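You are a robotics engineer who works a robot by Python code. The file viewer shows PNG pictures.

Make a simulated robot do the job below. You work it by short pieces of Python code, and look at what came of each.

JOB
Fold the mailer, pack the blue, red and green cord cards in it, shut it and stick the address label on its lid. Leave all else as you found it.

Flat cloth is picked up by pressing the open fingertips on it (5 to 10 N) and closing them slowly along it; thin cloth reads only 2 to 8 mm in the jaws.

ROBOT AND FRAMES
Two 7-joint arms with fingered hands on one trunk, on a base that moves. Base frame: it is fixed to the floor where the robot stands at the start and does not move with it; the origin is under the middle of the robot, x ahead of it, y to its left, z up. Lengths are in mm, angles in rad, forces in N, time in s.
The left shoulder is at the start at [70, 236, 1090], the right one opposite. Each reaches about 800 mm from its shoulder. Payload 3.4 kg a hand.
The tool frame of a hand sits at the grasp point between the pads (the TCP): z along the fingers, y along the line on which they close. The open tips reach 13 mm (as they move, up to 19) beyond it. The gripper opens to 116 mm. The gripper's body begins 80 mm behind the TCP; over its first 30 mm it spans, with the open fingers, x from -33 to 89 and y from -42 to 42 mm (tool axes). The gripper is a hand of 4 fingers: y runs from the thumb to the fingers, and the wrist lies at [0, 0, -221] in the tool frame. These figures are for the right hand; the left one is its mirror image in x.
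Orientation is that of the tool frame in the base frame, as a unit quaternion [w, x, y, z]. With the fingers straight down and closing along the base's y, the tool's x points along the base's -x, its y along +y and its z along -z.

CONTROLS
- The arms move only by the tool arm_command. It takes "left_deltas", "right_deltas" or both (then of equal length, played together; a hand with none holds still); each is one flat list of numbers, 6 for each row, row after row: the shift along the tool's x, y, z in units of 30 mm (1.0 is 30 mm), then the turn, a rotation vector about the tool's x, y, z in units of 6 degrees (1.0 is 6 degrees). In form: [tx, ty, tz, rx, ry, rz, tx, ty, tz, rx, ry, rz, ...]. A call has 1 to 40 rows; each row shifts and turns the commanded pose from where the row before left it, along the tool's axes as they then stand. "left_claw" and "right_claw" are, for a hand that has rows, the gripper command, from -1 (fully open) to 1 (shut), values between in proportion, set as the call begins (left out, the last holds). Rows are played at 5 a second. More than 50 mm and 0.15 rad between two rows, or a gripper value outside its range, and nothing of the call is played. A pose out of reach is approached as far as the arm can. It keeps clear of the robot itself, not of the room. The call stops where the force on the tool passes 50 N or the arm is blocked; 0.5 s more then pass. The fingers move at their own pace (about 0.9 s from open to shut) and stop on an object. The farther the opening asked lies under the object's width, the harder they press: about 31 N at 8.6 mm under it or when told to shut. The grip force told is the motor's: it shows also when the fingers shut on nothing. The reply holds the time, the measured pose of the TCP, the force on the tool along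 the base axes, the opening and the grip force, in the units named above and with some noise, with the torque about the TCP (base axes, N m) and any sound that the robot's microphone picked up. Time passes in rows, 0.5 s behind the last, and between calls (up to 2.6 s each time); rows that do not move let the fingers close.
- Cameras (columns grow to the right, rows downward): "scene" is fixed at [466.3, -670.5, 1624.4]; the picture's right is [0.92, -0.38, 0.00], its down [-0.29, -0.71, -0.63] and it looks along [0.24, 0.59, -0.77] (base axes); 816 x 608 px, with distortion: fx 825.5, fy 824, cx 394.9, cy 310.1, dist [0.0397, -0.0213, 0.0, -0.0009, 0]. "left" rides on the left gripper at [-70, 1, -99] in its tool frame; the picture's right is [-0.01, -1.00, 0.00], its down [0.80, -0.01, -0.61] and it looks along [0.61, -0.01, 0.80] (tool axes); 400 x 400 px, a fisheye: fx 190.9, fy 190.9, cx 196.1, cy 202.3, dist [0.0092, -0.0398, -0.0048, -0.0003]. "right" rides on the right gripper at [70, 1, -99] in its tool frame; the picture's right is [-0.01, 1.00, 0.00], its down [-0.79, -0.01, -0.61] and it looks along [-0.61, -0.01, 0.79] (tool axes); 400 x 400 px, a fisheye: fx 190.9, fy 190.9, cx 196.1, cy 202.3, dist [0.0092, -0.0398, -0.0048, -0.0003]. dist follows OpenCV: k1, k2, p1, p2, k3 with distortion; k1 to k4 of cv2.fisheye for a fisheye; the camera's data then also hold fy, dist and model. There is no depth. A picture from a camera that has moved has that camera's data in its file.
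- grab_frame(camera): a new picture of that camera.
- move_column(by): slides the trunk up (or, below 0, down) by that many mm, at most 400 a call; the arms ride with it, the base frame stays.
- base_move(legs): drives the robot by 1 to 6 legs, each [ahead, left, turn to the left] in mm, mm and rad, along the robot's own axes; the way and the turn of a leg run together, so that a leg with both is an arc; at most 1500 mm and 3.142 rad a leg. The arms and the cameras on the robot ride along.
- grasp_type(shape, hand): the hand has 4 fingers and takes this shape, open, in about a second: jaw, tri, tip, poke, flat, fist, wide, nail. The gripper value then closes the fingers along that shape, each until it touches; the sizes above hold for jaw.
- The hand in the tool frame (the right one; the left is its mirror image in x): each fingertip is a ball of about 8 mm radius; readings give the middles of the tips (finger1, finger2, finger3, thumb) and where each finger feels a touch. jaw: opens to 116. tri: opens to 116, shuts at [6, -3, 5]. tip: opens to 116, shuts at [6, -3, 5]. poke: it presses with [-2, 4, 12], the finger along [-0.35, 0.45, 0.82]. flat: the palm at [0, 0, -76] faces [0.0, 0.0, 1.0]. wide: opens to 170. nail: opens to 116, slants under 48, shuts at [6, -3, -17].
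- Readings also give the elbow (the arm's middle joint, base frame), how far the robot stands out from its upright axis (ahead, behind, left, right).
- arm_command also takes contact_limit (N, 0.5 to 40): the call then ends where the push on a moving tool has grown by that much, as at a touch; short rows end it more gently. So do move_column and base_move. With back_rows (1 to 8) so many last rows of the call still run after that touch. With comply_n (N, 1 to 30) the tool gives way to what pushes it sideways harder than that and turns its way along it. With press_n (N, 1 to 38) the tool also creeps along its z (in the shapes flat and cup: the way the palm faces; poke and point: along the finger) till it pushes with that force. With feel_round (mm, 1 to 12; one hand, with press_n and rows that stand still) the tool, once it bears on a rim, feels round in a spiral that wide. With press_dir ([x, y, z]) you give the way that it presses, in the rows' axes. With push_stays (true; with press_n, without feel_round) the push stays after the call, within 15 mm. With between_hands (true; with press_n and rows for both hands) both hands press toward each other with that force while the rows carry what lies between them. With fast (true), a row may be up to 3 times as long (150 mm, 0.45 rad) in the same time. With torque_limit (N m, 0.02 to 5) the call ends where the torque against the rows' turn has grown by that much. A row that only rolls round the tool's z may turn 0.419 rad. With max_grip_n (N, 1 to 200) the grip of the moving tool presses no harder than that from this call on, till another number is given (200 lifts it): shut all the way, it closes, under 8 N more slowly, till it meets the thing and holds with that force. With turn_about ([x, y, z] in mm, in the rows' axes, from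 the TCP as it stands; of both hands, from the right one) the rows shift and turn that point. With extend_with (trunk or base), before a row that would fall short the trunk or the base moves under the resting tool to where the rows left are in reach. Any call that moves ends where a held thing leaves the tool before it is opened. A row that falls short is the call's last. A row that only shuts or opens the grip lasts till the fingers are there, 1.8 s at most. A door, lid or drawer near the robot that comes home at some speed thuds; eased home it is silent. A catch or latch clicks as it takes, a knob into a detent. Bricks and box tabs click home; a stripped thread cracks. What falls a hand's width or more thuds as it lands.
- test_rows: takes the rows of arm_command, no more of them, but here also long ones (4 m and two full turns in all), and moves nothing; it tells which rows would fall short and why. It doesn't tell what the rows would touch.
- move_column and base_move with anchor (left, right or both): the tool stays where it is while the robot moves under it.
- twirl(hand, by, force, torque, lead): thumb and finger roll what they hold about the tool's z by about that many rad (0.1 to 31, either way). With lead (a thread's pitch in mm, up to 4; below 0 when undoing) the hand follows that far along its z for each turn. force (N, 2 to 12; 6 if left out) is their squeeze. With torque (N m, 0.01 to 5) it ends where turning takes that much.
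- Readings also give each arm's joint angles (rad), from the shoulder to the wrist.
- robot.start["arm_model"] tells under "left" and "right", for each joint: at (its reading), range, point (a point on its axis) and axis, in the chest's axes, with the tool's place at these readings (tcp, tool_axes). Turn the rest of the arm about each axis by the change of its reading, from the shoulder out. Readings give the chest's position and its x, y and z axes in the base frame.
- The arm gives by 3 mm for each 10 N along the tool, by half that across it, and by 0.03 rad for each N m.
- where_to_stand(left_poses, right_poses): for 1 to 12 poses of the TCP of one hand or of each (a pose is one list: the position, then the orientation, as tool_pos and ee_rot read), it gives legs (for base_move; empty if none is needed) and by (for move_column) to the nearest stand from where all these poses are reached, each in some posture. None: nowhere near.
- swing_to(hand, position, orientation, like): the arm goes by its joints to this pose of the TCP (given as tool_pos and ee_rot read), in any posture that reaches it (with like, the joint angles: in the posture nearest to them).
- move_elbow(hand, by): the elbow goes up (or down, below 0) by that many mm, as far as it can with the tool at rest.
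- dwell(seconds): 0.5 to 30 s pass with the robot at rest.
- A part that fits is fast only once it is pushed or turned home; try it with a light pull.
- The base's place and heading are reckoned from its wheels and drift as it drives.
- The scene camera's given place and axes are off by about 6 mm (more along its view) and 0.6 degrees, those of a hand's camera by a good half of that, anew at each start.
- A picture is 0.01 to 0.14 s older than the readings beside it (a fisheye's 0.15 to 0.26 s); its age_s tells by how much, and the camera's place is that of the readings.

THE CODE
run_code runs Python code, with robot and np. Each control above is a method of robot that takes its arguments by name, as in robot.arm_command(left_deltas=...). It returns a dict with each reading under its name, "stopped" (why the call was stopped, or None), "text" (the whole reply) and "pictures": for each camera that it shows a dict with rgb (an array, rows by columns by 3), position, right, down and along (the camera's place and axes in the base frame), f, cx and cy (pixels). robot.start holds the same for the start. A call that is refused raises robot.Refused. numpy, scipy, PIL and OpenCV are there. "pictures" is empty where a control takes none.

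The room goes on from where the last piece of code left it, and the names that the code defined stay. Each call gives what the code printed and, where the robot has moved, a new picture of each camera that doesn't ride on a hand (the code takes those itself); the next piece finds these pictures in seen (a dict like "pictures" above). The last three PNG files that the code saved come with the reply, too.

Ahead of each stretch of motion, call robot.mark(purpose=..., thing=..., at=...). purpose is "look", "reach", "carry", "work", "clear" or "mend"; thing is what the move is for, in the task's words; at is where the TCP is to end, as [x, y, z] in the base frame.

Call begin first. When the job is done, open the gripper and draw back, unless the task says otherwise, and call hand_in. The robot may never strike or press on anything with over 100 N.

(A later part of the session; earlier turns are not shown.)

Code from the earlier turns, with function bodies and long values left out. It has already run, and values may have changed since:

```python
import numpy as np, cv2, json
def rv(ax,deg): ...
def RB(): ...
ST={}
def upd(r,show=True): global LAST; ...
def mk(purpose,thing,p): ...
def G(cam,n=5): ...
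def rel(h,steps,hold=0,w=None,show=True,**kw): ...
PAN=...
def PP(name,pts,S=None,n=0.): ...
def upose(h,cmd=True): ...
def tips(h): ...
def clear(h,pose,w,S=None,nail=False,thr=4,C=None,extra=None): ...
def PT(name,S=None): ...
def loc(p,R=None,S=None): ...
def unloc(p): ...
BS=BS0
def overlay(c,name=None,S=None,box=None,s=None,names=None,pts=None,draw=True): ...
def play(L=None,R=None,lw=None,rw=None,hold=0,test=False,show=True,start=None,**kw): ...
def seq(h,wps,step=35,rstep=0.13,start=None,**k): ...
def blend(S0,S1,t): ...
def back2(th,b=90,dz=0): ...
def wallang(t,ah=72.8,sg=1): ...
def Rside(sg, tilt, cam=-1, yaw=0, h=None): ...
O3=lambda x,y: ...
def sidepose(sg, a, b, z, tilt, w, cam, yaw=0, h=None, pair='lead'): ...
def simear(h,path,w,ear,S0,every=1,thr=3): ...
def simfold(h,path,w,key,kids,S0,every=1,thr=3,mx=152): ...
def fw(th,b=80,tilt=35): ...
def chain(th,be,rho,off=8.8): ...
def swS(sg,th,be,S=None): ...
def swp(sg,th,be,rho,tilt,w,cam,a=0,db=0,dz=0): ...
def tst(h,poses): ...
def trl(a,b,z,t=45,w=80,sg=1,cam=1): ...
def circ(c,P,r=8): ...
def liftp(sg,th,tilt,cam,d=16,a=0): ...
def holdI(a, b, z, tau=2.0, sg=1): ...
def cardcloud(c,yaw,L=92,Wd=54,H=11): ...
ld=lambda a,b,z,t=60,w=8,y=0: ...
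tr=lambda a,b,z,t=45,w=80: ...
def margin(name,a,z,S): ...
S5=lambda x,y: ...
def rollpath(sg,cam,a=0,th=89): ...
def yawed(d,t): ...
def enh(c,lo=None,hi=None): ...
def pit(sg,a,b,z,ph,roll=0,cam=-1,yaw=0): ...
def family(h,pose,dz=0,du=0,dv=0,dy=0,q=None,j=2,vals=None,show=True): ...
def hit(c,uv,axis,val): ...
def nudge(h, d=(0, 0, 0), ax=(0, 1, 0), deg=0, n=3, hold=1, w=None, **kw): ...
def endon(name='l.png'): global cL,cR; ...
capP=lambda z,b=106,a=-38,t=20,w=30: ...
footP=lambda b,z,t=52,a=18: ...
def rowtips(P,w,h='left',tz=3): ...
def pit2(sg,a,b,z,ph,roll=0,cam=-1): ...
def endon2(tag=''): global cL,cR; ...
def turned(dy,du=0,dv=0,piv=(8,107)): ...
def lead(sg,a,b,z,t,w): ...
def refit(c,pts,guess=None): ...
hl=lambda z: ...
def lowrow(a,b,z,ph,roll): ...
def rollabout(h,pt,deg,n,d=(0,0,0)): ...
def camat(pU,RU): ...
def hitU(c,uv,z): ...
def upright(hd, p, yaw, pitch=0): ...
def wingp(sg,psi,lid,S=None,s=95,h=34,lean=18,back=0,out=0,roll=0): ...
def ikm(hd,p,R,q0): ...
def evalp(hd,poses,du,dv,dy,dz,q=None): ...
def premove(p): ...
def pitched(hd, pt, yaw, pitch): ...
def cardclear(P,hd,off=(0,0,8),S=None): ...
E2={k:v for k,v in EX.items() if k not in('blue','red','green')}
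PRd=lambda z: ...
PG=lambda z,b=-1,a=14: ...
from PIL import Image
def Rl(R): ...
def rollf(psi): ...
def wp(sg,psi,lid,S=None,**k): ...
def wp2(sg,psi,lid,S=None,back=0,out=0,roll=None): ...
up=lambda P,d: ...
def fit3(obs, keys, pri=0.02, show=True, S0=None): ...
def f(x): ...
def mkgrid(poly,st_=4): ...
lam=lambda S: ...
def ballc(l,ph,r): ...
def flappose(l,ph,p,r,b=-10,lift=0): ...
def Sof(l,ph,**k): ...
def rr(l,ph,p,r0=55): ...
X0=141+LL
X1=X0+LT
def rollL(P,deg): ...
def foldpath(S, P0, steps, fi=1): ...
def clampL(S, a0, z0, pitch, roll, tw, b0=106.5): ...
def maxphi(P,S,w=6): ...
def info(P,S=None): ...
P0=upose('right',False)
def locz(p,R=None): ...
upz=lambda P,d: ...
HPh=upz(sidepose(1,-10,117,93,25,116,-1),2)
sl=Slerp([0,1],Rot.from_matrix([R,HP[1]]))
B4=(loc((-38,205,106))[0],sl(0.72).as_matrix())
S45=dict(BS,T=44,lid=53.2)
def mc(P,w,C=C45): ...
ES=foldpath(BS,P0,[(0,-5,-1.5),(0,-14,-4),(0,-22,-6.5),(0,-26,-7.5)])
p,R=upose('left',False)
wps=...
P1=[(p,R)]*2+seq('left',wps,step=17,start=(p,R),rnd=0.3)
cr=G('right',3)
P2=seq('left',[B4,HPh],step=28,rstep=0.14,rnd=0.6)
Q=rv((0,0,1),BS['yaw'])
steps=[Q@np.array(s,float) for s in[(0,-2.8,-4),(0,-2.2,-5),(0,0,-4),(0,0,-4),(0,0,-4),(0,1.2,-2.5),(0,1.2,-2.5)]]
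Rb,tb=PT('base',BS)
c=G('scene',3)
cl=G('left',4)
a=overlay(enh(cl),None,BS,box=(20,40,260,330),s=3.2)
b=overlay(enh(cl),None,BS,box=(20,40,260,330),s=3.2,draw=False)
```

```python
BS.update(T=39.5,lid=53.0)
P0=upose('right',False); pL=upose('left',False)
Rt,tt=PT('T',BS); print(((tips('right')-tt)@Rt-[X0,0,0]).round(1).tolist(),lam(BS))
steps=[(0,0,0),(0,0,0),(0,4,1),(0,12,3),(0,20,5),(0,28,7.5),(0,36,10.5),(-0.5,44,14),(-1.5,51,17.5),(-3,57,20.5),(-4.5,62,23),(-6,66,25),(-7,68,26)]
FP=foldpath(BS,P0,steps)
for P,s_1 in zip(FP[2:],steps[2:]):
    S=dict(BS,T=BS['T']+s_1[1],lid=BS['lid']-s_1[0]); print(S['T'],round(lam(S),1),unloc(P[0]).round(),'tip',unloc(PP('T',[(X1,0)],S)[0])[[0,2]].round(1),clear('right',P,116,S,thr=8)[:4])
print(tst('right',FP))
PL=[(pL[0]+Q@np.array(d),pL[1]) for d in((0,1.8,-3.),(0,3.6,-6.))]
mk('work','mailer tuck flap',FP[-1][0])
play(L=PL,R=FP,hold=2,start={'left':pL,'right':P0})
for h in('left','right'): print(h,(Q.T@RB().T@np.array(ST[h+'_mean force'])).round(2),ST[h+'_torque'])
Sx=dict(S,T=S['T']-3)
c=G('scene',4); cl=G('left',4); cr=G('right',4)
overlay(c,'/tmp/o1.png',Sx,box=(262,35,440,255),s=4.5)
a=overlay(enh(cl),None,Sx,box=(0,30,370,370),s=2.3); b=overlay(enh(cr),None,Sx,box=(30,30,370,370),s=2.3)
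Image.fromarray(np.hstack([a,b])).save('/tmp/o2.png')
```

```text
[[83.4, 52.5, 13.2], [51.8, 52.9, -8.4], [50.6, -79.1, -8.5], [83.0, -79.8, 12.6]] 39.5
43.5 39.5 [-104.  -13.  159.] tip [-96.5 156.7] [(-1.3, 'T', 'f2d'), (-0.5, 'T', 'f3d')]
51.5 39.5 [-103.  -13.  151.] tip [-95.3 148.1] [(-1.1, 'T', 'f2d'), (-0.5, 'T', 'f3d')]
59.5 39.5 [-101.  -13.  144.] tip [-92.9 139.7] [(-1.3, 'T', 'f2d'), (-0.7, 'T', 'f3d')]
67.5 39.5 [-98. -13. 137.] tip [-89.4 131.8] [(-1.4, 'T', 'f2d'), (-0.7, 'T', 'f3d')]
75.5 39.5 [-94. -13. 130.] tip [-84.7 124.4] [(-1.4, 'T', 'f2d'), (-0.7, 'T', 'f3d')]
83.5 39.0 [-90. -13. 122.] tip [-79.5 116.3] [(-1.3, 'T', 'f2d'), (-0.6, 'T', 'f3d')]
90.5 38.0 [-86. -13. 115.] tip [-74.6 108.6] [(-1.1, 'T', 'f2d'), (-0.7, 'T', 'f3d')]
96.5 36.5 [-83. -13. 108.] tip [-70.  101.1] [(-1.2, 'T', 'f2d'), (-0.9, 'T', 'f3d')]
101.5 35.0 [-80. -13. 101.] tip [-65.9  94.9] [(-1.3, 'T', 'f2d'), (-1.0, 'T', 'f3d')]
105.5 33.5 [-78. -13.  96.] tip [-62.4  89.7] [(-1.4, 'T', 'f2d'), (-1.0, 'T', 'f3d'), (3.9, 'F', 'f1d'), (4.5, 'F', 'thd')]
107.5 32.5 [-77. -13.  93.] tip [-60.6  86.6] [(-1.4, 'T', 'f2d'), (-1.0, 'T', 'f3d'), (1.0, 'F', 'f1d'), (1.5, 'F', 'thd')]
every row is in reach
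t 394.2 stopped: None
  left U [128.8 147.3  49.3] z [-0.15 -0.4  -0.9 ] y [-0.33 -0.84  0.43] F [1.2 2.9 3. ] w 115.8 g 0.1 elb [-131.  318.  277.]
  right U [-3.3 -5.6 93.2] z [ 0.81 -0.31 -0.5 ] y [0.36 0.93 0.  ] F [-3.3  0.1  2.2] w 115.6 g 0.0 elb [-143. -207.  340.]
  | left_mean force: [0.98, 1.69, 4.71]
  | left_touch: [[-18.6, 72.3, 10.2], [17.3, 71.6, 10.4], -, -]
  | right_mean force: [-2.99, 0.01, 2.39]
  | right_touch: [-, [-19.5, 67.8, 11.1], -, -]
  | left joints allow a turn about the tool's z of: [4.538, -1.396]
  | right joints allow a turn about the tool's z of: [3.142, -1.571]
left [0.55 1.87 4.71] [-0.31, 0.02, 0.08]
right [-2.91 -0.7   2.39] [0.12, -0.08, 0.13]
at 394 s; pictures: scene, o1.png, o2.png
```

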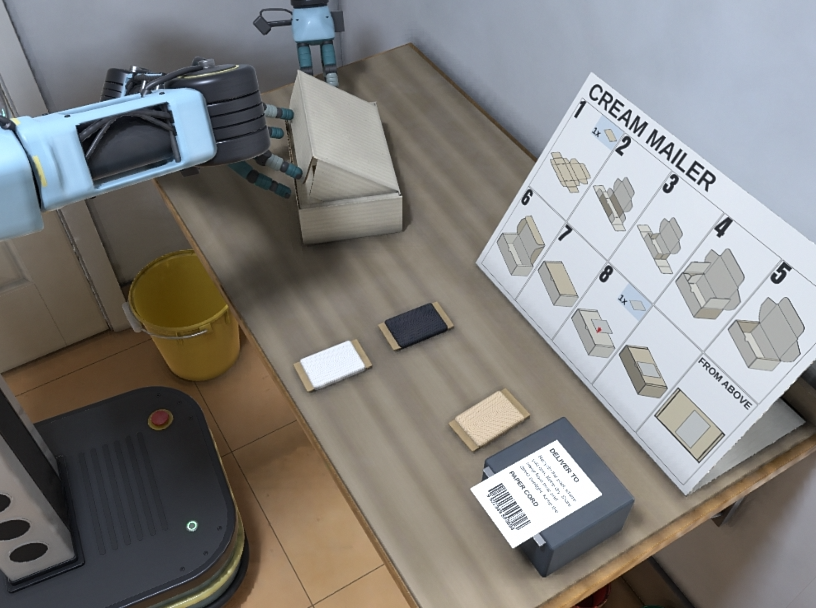

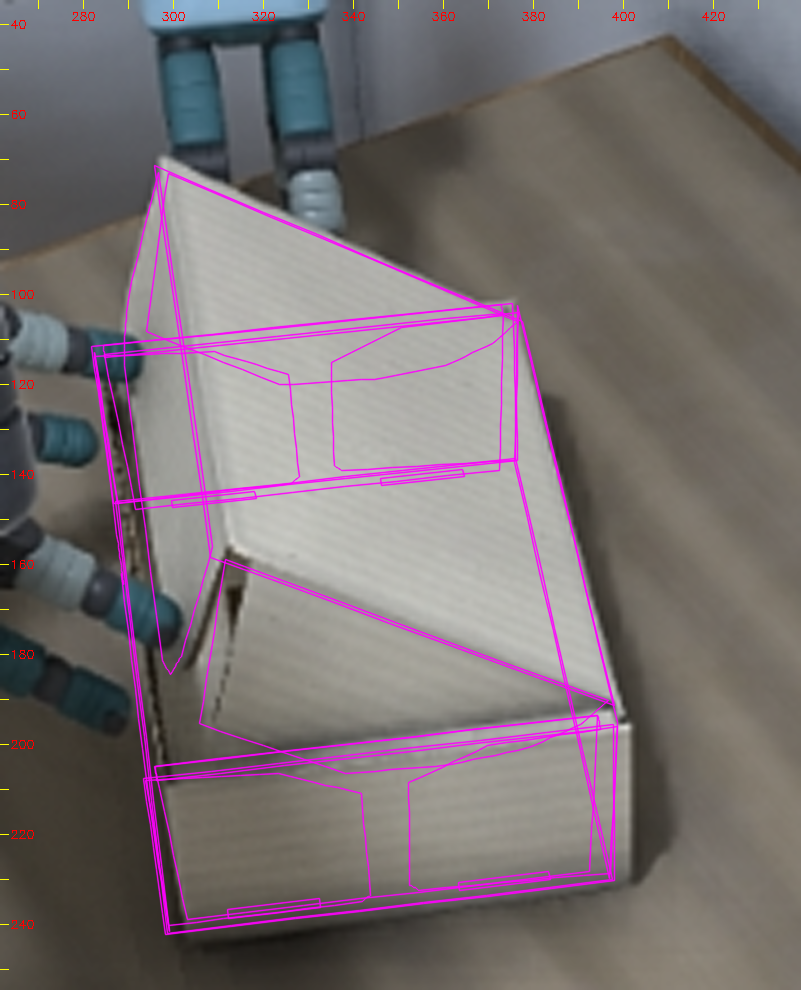

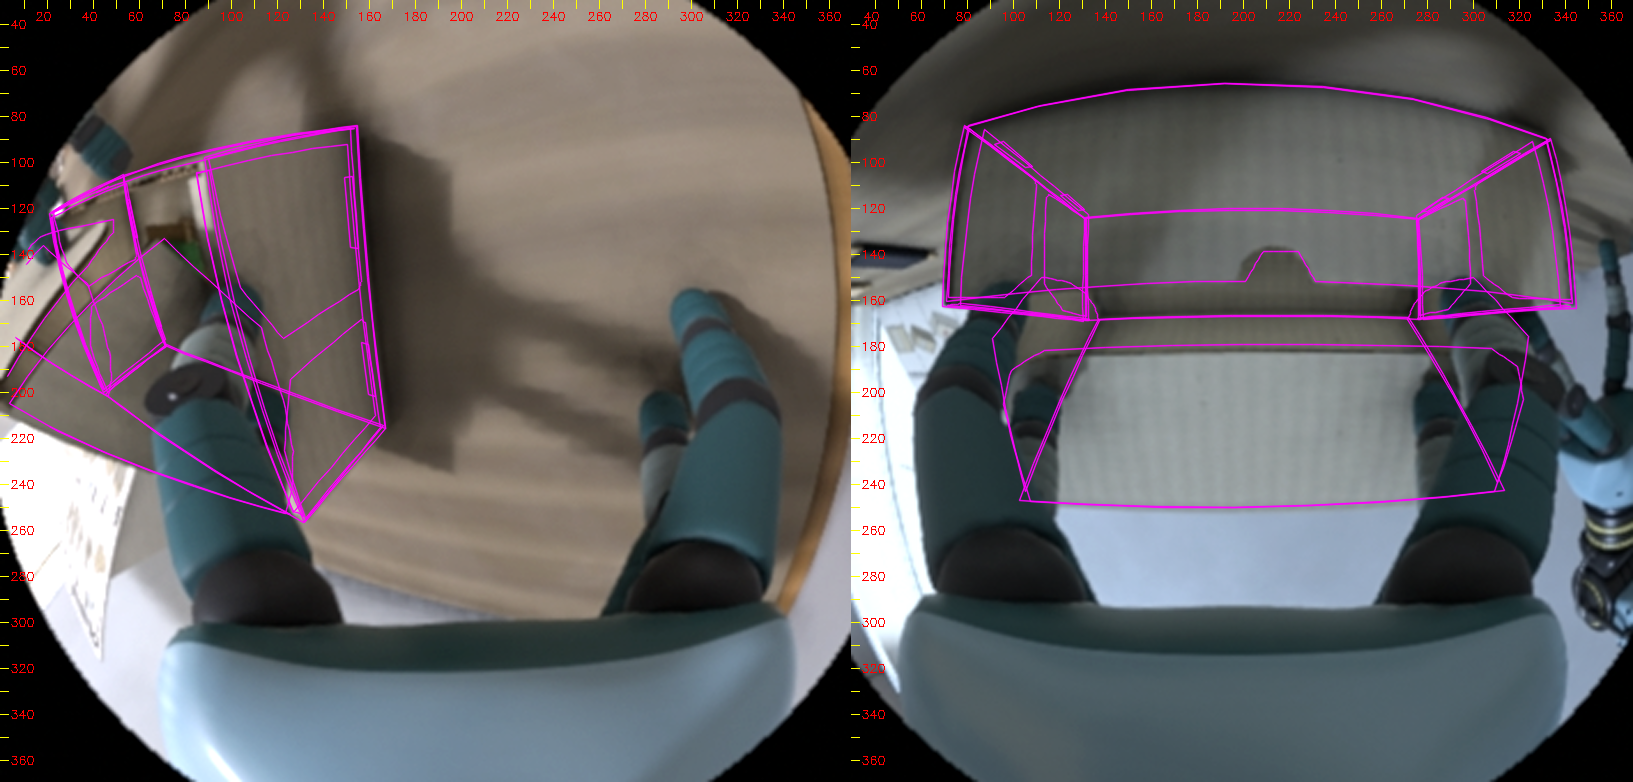

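```python
overlay(c,'/tmp/o1.png',Sx,box=(275,60,410,250),s=6.5,draw=False)
a=overlay(enh(cl),'/tmp/o2.png',Sx,box=(0,70,180,270),s=5.5,draw=False); b=overlay(enh(cr),'/tmp/o3.png',Sx,box=(50,50,370,270),s=4,draw=False)
```

```text
at 394 s; pictures: o1.png, o2.png, o3.png
```

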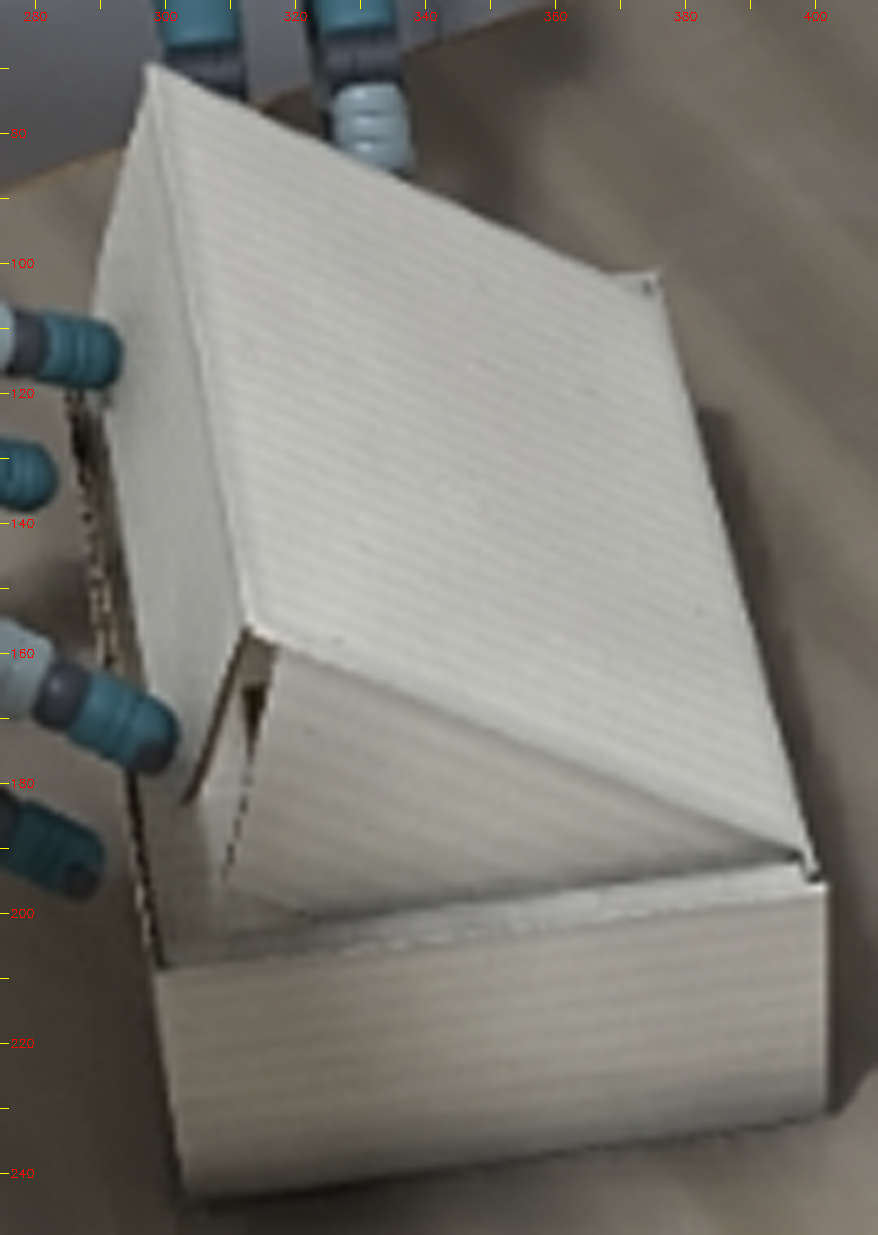

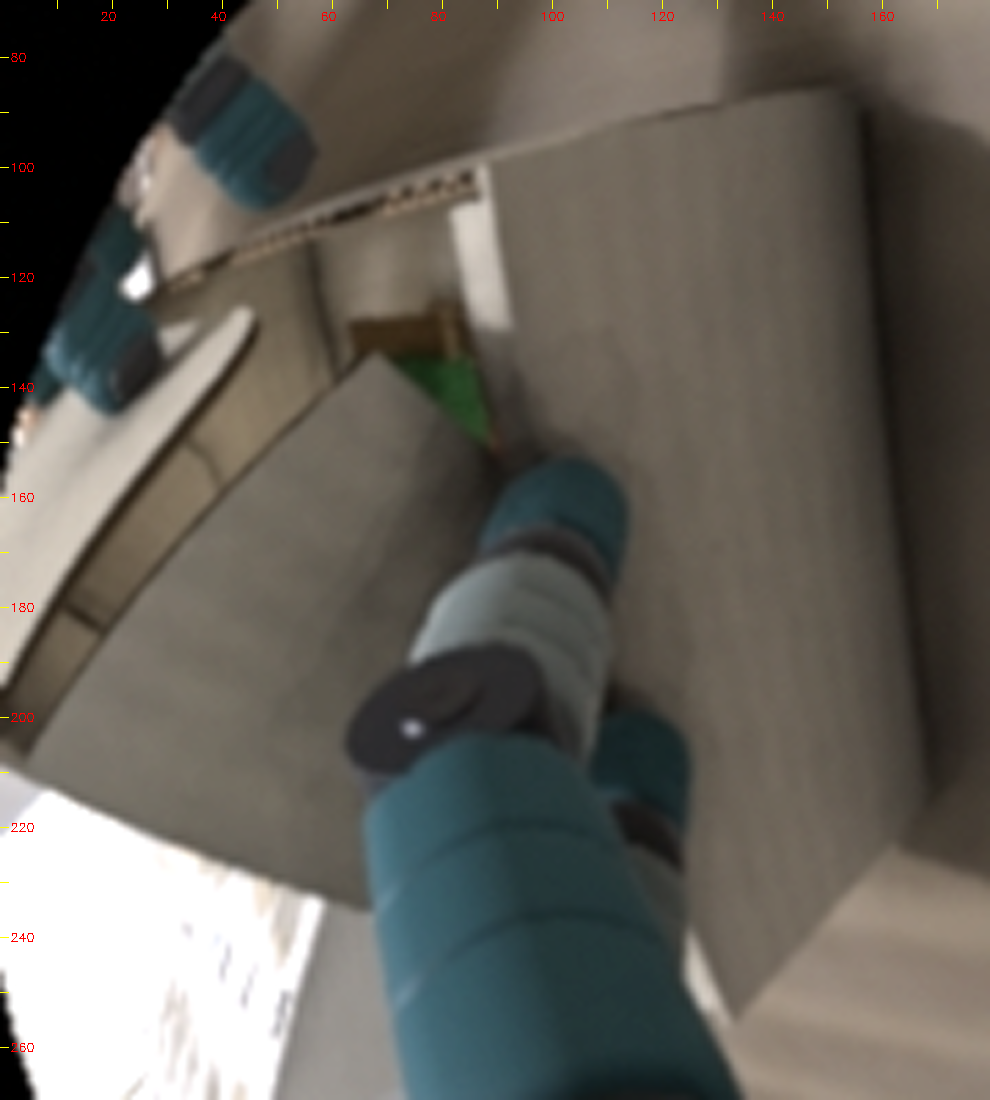

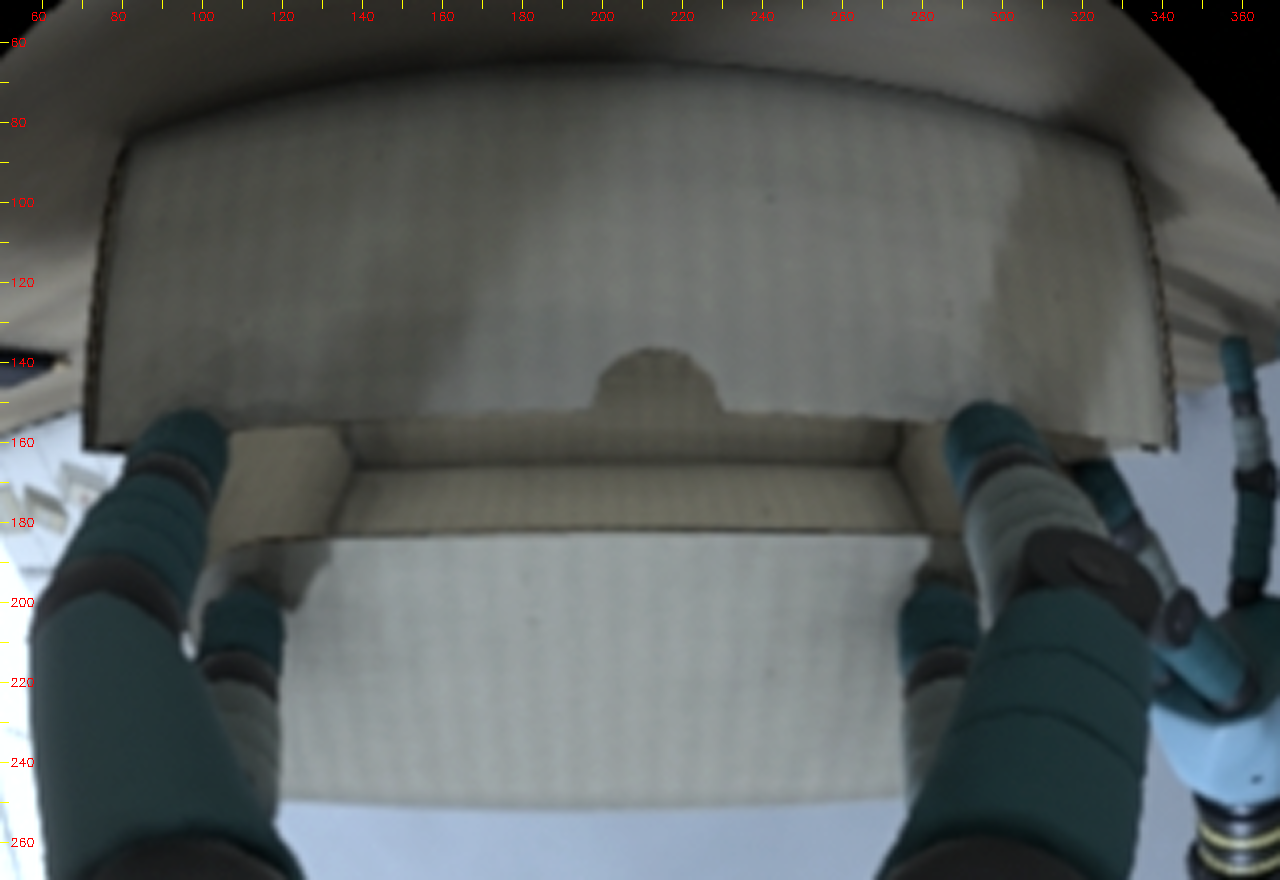

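```python
obs=[(c,(303.5,244),'base',(-74,-111.7,0)),(c,(402,231),'base',(74,-111.7,0)),(c,(402,195.5),'base',(73.5,-111.7,68)),(c,(298.5,208.5),'base',(-73.5,-111,68)),(c,(376,101),'base',(73.5,110,68)),
 (c,(297.5,69.5),'lid',(X0,100,-1.1)),(c,(313.5,157.5),'lid',(X0,-100,-1.1)),(c,(308.5,195),'wR',(257,-159.5,0)),(c,(303.5,183),'T',(X1-7,-88,0)),
 (cl,(68,133.5),'wL',(257,159.5,0)),(cl,(88,99.5),'base',(-73.9,109,67)),(cl,(155,85),'base',(-73.9,111.7,0)),(cl,(134,255),'base',(73.5,111.7,68)),(cl,(44.5,125.5),'T',(X1,75,0)),
 (cr,(80,85),'base',(-74,-111,0)),(cr,(332,87),'base',(-74,111,0)),(cr,(70,162),'base',(-73.5,-111.7,68)),(cr,(344,162),'base',(-73.5,111.7,68)),(cr,(213,136.5),'base',(-74,0,57)),(cr,(213,181.5),'T',(X1,0,0))]
S1=fit3(obs,['u','v','yaw','lid','T','z','pit'],S0=Sx)
BS.update(S1); Rb,tb=PT('base',BS); tob=lambda P:((np.atleast_2d(P)-tb)@Rb)
print('lam',lam(BS),'tip',tob(PP('T',[(X1,0)],BS)).round(1),'tips',tob(tips('right')).round(1).tolist())
Rt,tt=PT('T',BS); print(((tips('right')-tt)@Rt-[X0,0,0]).round(1).tolist())
P0=upose('right',False)
steps=[(-1.5,0,0.5),(-4.5,0,1),(-7.5,0,1.5),(-10,0,2),(-12,0,2.5),(-13,0,3)]
FP=foldpath(BS,P0,steps)
for P,s_1 in zip(FP,steps):
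    S=dict(BS,T=BS['T']+s_1[1],lid=BS['lid']-s_1[0]); print(round(lam(S),1),tob(P[0]+P[1]@np.array([-19,66,5.])).round(1),'tip',tob(PP('T',[(X1,0)],S)).round(1),clear('right',P,116,S,thr=8)[:6])
print(tst('right',FP))
```

```text
{'u': 77.1, 'v': -22.3, 'yaw': -20.0, 'lid': 58.9, 'T': 103.8, 'z': 1.3, 'pit': 0.3} [1.5 1.5 0.5 1.7 1.3 0.8 1.1 2.  1.4 1.2 1.2 0.8 2.6 1.5 1.4 1.6 0.2 0.4 0.4 0.8]
lam 33.55229555308964 tip [[-64.1   0.   88.1]] tips [[-85.5, 54.4, 73.2], [-65.9, 53.9, 105.2], [-68.1, -77.0, 105.2], [-87.5, -77.9, 73.1]]
[[83.7, 54.4, -15.1], [47.0, 53.9, -7.5], [47.7, -77.0, -9.5], [84.5, -77.9, -17.0]]
32.1 [[-66.7  53.9 102.3]] tip [[-64.6   0.   84.4]] [(-1.0, 'T', 'f2d'), (0.9, 'T', 'f3d'), (3.6, 'F', 'f1d'), (5.7, 'F', 'thd')]
29.1 [[-68.2  53.9  95.1]] tip [[-65.2   0.   77. ]] [(-1.0, 'T', 'f2d'), (1.0, 'T', 'f3d'), (4.6, 'F', 'f1d'), (6.8, 'F', 'thd')]
26.1 [[-69.3  53.9  87.9]] tip [[-65.5  -0.   69.6]] [(-1.0, 'T', 'f2d'), (1.1, 'T', 'f3d'), (5.5, 'F', 'f1d'), (7.7, 'F', 'thd')]
23.6 [[-70.   53.9  81.9]] tip [[-65.4  -0.   63.5]] [(-1.1, 'T', 'f2d'), (1.1, 'T', 'f3d'), (6.0, 'F', 'f3d'), (6.1, 'F', 'f1d'), (6.5, 'F', 'f2d')]
21.6 [[-70.3  53.9  77. ]] tip [[-65.2   0.   58.6]] [(-1.1, 'T', 'f2d'), (1.1, 'F', 'f3d'), (1.1, 'T', 'f3d'), (1.7, 'F', 'f2d'), (6.1, 'F', 'f1d')]
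20.6 [[-70.5  53.9  74.6]] tip [[-65.    0.   56.1]] [(-1.4, 'F', 'f3d'), (-1.1, 'T', 'f2d'), (-0.7, 'F', 'f2d'), (1.0, 'T', 'f3d'), (6.1, 'F', 'f1d')]
every row is in reach
at 394 s; pictures: scene
```

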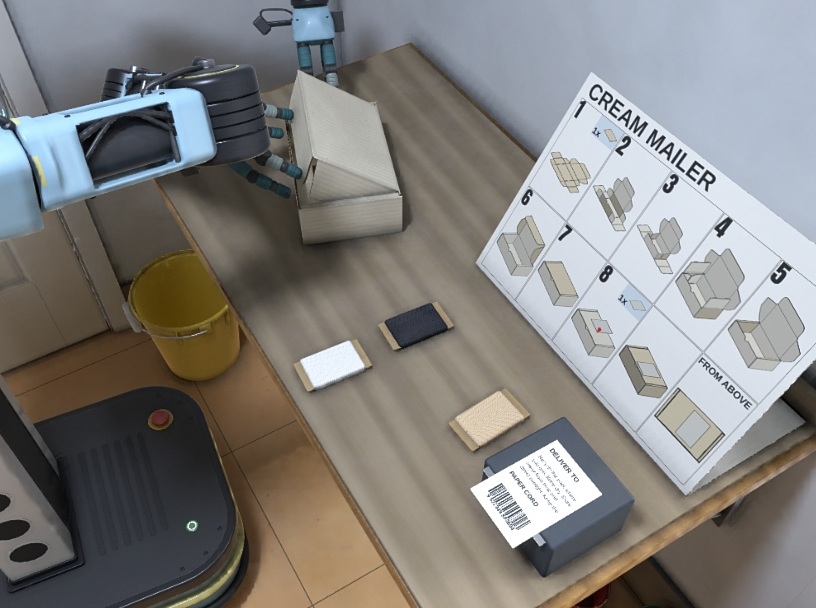

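```python
steps=[(-1.3,0.3,0.5),(-4,0.6,1),(-7,0.8,1.5),(-9.7,0.6,2),(-11.5,0,2.5),(-12.2,-0.5,2.5)]
FP=foldpath(BS,P0,steps)
mk('work','mailer tuck flap',FP[-1][0])
play(R=FP,hold=2,start={'right':P0})
for h in('left','right'): print(h,(Q.T@RB().T@np.array(ST[h+'_mean force'])).round(2),ST[h+'_torque'])
Sx=dict(BS,lid=BS['lid']+12.2,T=BS['T']-0.5)
c=G('scene',4); cl=G('left',4); cr=G('right',4)
overlay(c,'/tmp/o1.png',Sx,box=(275,60,410,250),s=5.5,draw=False)
a=overlay(enh(cl),None,Sx,box=(0,70,180,270),s=4.4,draw=False); b=overlay(enh(cr),None,Sx,box=(50,50,370,270),s=4)
Image.fromarray(a).save('/tmp/o2.png'); Image.fromarray(b).save('/tmp/o3.png')
```

```text
t 396.8 stopped: None
  left U [129.5 147.5  48.3] z [-0.15 -0.4  -0.9 ] y [-0.33 -0.84  0.43] F [0.6 1.3 3.1] w 115.3 g 0.0 elb [-131.  320.  275.]
  right U [-5.2 -5.9 63.5] z [ 0.82 -0.33 -0.47] y [ 0.37  0.93 -0.  ] F [0.3 0.5 0. ] w 115.7 g 0.0 elb [-149. -193.  326.]
  | left_mean force: [1.04, 1.11, 2.22]
  | left_touch: [-, [18.5, 74.5, 10.0], -, -]
  | right_mean force: [-0.22, 0.08, 0.27]
  | right joints allow a turn about the tool's z of: [3.142, -3.84]
left [0.75 1.32 2.22] [-0.19, 0.06, 0.05]
right [-0.23  0.03  0.27] [0.0, -0.03, -0.01]
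at 397 s; pictures: scene, o1.png, o2.png, o3.png
```

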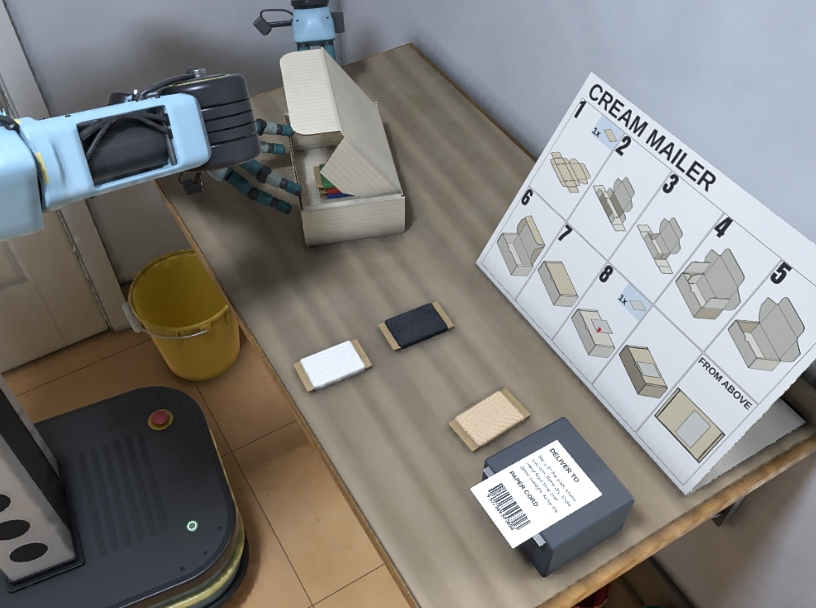

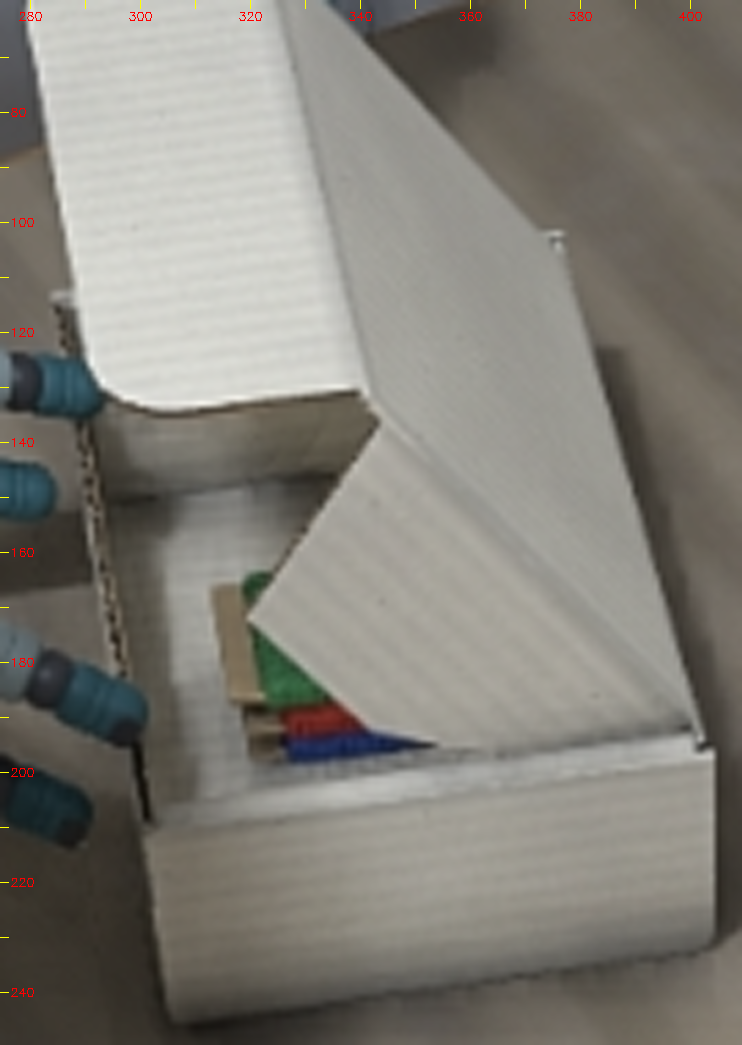

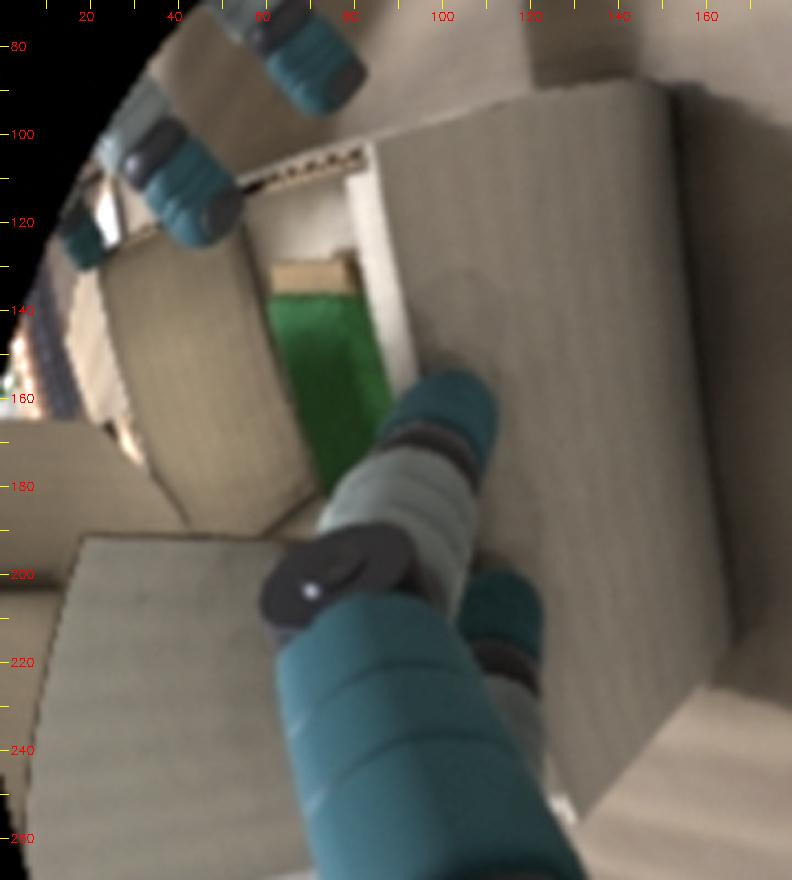

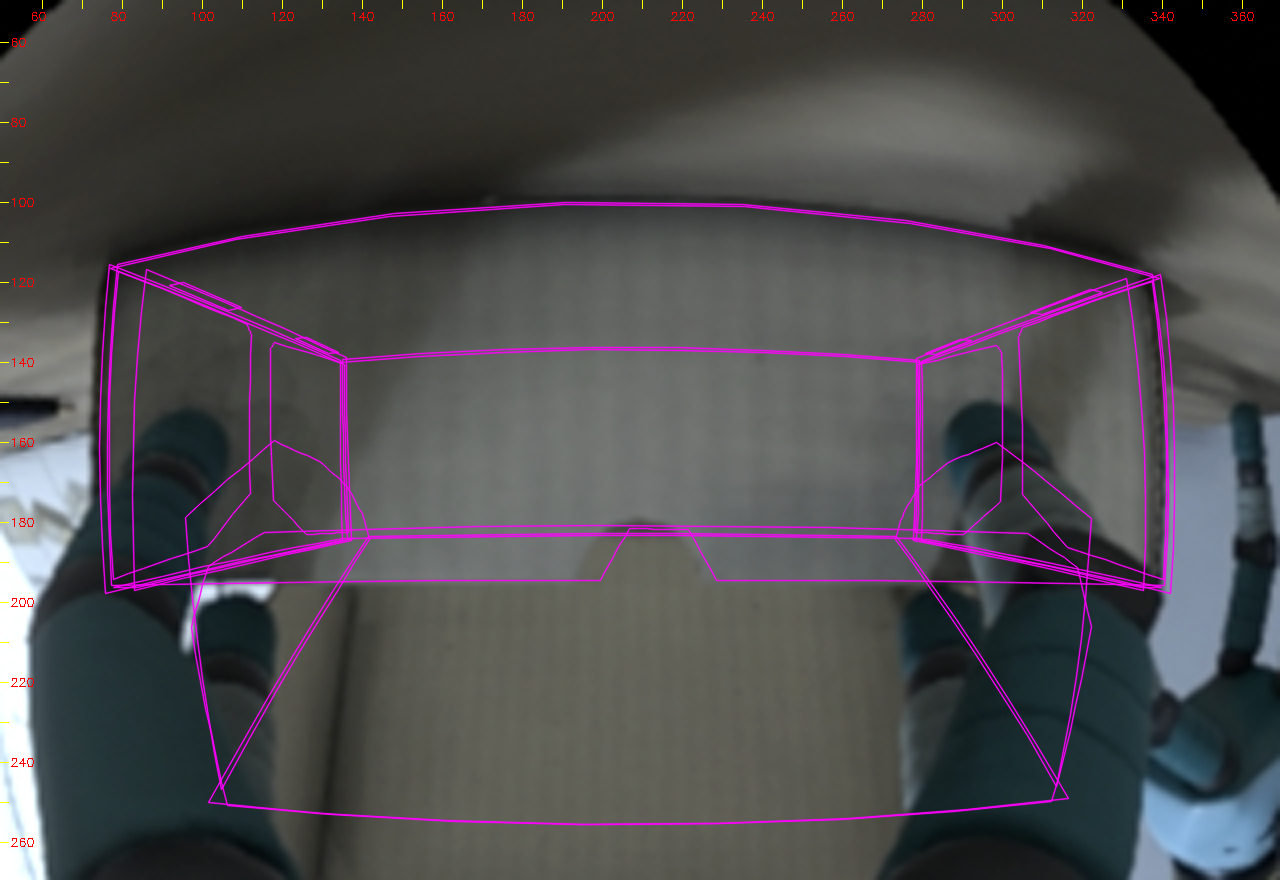

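```python
obs=[(c,(305.5,245.5),'base',(-74,-111.7,0)),(c,(404,231),'base',(74,-111.7,0)),(c,(404,196),'base',(73.5,-111.7,68)),(c,(301,209.5),'base',(-73.5,-111,68)),(c,(376.5,101.5),'base',(73.5,110,68)),(c,(284,113),'base',(-73.9,111,68)),
 (c,(342,134),'lid',(X0,-100,-1.1)),(c,(319.5,172.5),'wR',(257,-159.5,0)),(c,(304,134),'T',(X1-19.5,-95.5,0)),(c,(322,47.5),'lid',(X0,100,-1.1)),
 (cl,(18.5,191.5),'wL',(257,159.5,0)),(cl,(84,102),'base',(-73.9,109,67)),(cl,(150,87),'base',(-73.9,111.7,0)),(cl,(131,257),'base',(73.5,111.7,68)),
 (cr,(77,116),'base',(-74,-111,0)),(cr,(337,118),'base',(-74,111,0)),(cr,(73,196),'base',(-73.5,-111.7,68)),(cr,(210,180),'base',(-74,0,57))]
S1=fit3(obs,['u','v','yaw','lid','T','z','wL','wR'],S0=dict(BS,lid=35,T=55,pit=0))
BS.update(S1); print(lam(BS))
overlay(c,'/tmp/o1.png',BS,box=(262,25,440,255),s=4.5)
a=overlay(enh(cl),None,BS,box=(0,60,200,330),s=3.6); b=overlay(enh(cl),None,BS,box=(0,60,200,330),s=3.6,draw=False)
Image.fromarray(np.hstack([a,b])).save('/tmp/o2.png')
overlay(enh(cr),'/tmp/o3.png',BS,box=(30,100,370,370),s=3.4,draw=False)
Rb,tb=PT('base',BS); print(tob(tips('left')).round(1).tolist(),tob(tips('right')).round(1).tolist())
for k in('wL','wR'): print(tob(PP(k,PAN[k][3],BS)).round(1).tolist())
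```

```text
{'u': 78.3, 'v': -25.8, 'yaw': -19.7, 'lid': 39.0, 'T': 49.9, 'z': 1.9, 'wL': 93.8, 'wR': 85.3} [1.1 1.3 1.2 1.7 1.8 1.2 2.  0.  3.5 2.3 0.3 0.9 1.5 3.  2.7 0.5 1.3 0.7]
53.52213381084541
[[-31.7, 119.0, 71.4], [7.0, 118.6, 70.8], [10.9, 237.0, 13.5], [-27.5, 238.4, 13.5]] [[-88.2, 56.8, 42.3], [-69.9, 56.2, 75.1], [-74.1, -76.5, 76.0], [-92.4, -75.5, 43.0]]
[[74.1, 99.5, 69.5], [62.7, 98.7, 64.9], [44.5, 97.7, 64.3], [20.0, 96.6, 70.6], [-10.5, 95.6, 84.1], [-41.3, 95.6, 125.8], [-6.5, 99.5, 178.5]]
[[74.1, -99.5, 69.5], [62.7, -100.5, 64.9], [44.5, -101.8, 64.3], [20.0, -103.1, 70.7], [-10.5, -104.4, 84.2], [-41.2, -104.4, 125.8], [-6.5, -99.5, 178.5]]
at 397 s; pictures: o1.png, o2.png, o3.png
```

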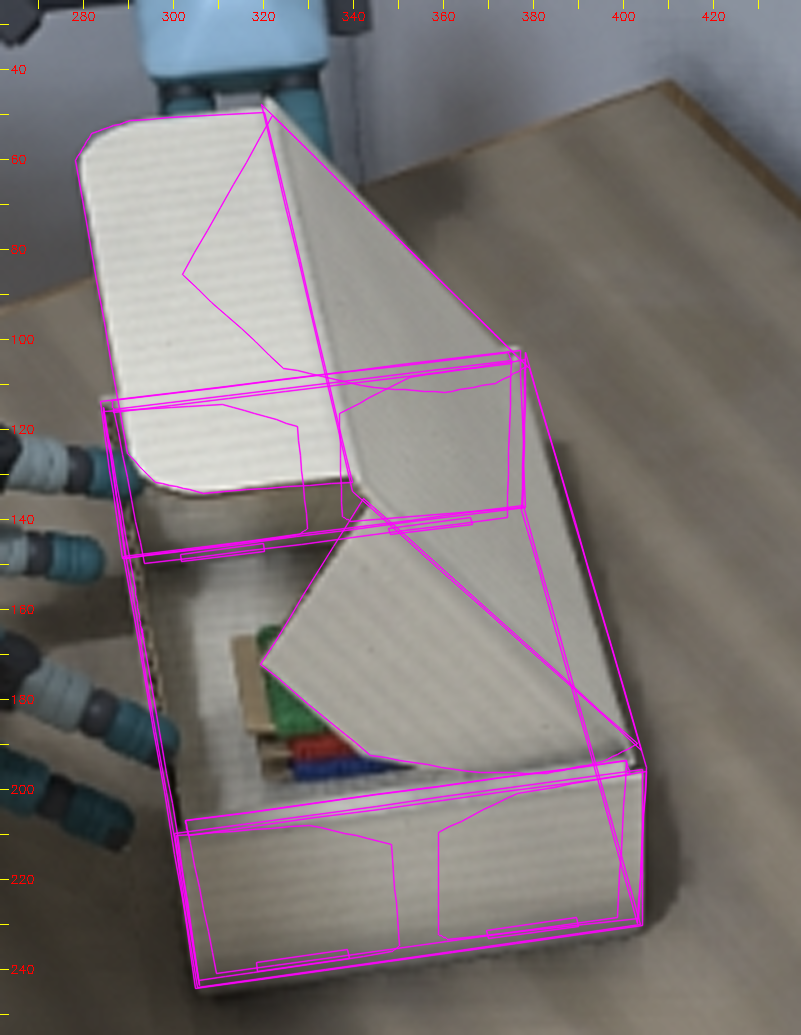

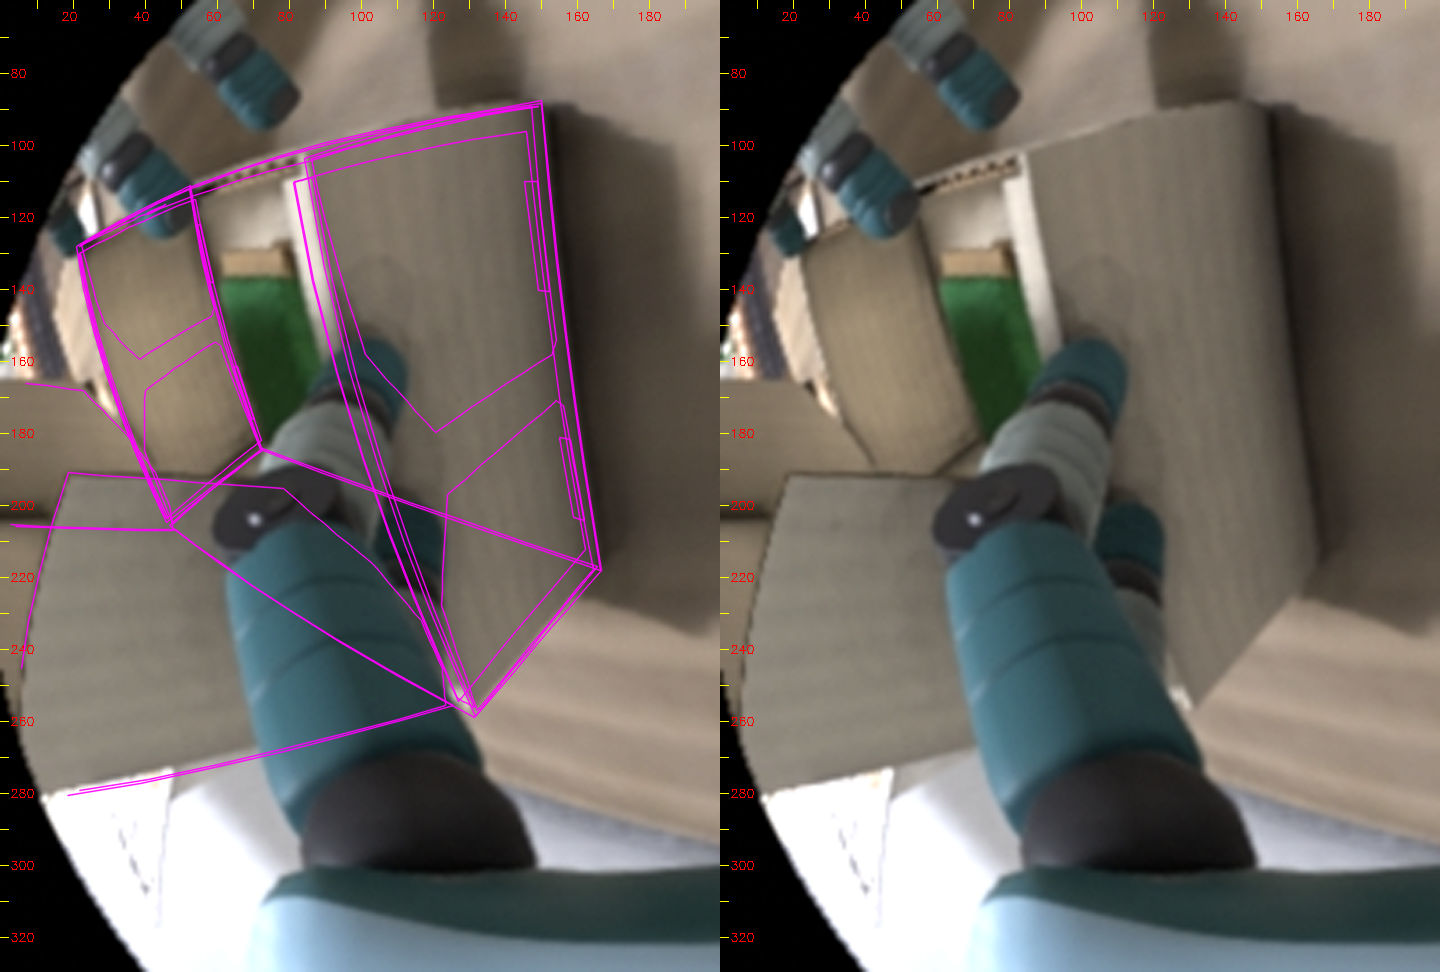

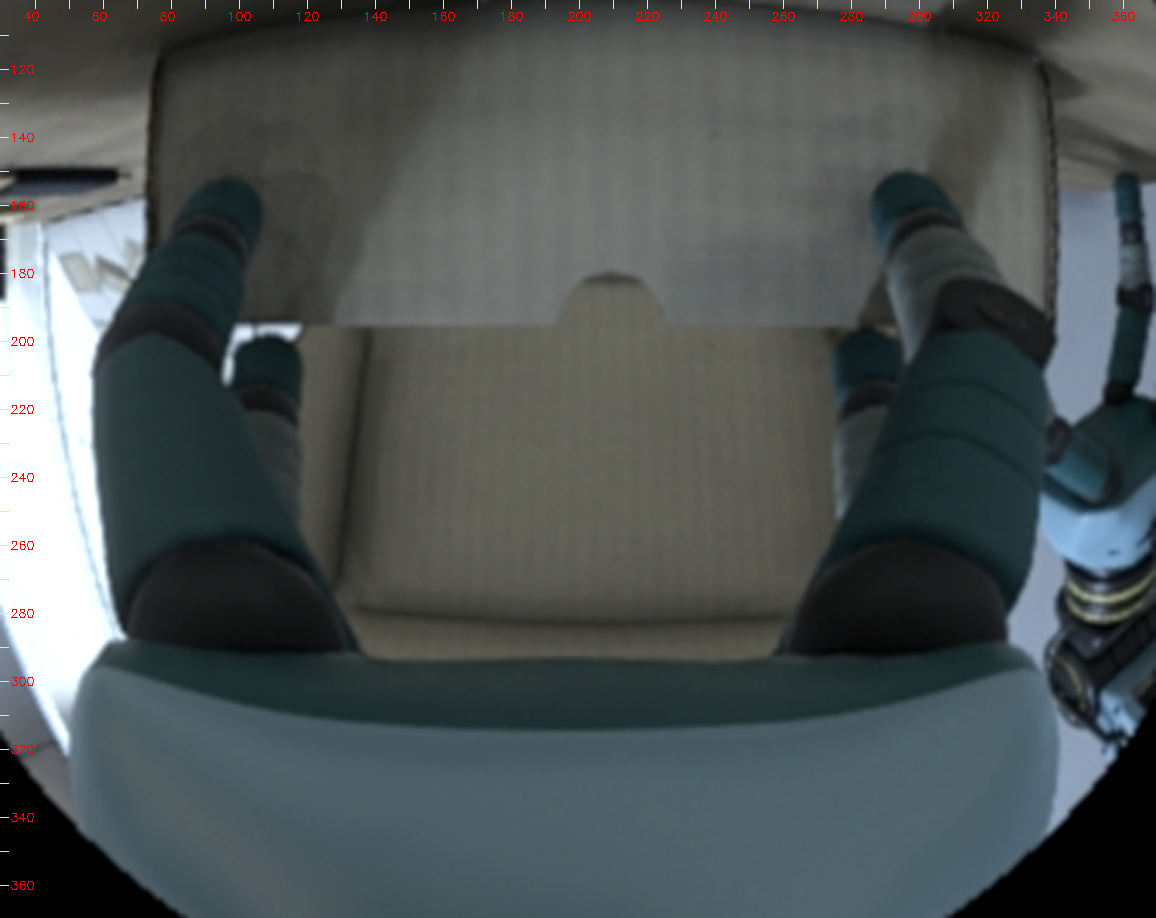

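```python
BS.update(wL=90,wR=86)
Q=rv((0,0,1),BS['yaw']); Rb,tb=PT('base',BS)
def RL_(tilt,pitch): return Q@rv((0,1,0),-pitch)@Rside(1,tilt,-1)
OFL=np.array([-19,66,5.])
def lball(ptloc,tilt=27,pitch=10):
    R=RL_(tilt,pitch); return tb+Rb@np.array(ptloc,float)-R@OFL,R
def lidpush(l,s,b=35,lift=0,tilt=27,pitch=10):
    S=Sof(l,0); C=PP('lid',[(141+s,b,-(9.5+lift))],S)[0]; R=RL_(tilt,pitch); return C-R@OFL,R
def rball(ptloc,pitch):
    R=Q@upright('right',(0,0,0),0,pitch)[1]; return tb+Rb@np.array(ptloc,float)-R@np.array([-19,0,5.]),R
def flapp(l,ph,r,pitch,b=-5,lift=0):
    C=PP('T',[(X0+r,b,-(9.5+lift))],Sof(l,ph))[0]; R=Q@upright('right',(0,0,0),0,pitch)[1]; return C-R@np.array([-19,0,5.]),R
L1=lam(BS); sL=lambda l:80+8.8*np.radians(l-L1)
P=lidpush(L1,80); print(tob(P[0]+P[1]@OFL).round(1),tob(P[0]+P[1]@np.array([19,66,5.])).round(1))
for l in(L1,45,37,30,20,10,1):
    P=lidpush(l,sL(l)); print(round(l),tob(P[0]+P[1]@OFL).round(1),clear('left',P,116,Sof(l,60),thr=14)[:4])
print(evalp('left',[(str(l),lidpush(l,sL(l),lift=12*(l==L1))) for l in(L1,45,37,20,1)],0,0,0,0))
wl=[lball((-26,126,88),26,2),lball((22,126,138),27,7),lball((44,98,154),27,10),lidpush(L1,80,lift=9)]
PLa=seq('left',wl,step=26,rnd=0.45)
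for P in PLa: print(tob(P[0]+P[1]@OFL).round(),clear('left',P,116,BS,thr=16,extra=E2)[:3])
print(tst('left',PLa+[lidpush(l,sL(l)) for l in(45,37,20,1)]))
```

```text
[[ 35.9  35.  138.1]] [[ 73.3  35.  144.7]]
54 [[ 35.9  35.  138.1]] [(0.7, 'lid', 'f1d'), (6.2, 'lid', 'f1m'), (13.5, 'lid', 'f1p')]
45 [[ 26.8  35.  130.5]] [(0.7, 'lid', 'f1d'), (8.0, 'lid', 'f1m')]
37 [[ 19.6  35.  122.3]] [(0.8, 'lid', 'f1d'), (9.7, 'lid', 'f1m')]
30 [[ 14.4  35.  114.6]] [(0.7, 'lid', 'f1d'), (11.1, 'lid', 'f1m')]
20 [[  8.7  35.  102.7]] [(0.7, 'lid', 'f1d'), (12.6, 'lid', 'f1m')]
10 [[ 5.2 35.  90.2]] [(0.7, 'lid', 'f1d'), (13.7, 'lid', 'f1m'), (13.7, 'lid', 'f2d')]
1 [[ 4.  35.  78.9]] [(0.7, 'lid', 'f1d'), (7.9, 'lid', 'f2d')]
53.52213381084541:0.55(j6) v270 | 45:0.57(j6) v289 | 37:0.58(j6) v296 | 20:0.62(j6) v304 | 1:0.66(j6) v304
[[-28. 123.  80.]] [(8.2, 'sL', 'f1d'), (8.3, 'oL', 'f1d'), (8.5, 'oL', 'f2d')]
[[-15. 126.  99.]] []
[[  1. 126. 117.]] []
[[ 18. 125. 133.]] []
[[ 32. 113. 145.]] [(8.1, 'lid', 'f1d'), (8.8, 'wL', 'f1d')]
[[ 43.  95. 152.]] [(14.5, 'lid', 'f1d'), (15.5, 'wL', 'f1d')]
[[ 44.  71. 150.]] [(13.6, 'lid', 'f1d')]
[[ 43.  47. 145.]] [(11.0, 'lid', 'f1d')]
[[ 43.  35. 143.]] [(9.6, 'lid', 'f1d'), (15.1, 'lid', 'f1m')]
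every row is in reach
at 397 s; pictures: scene
```

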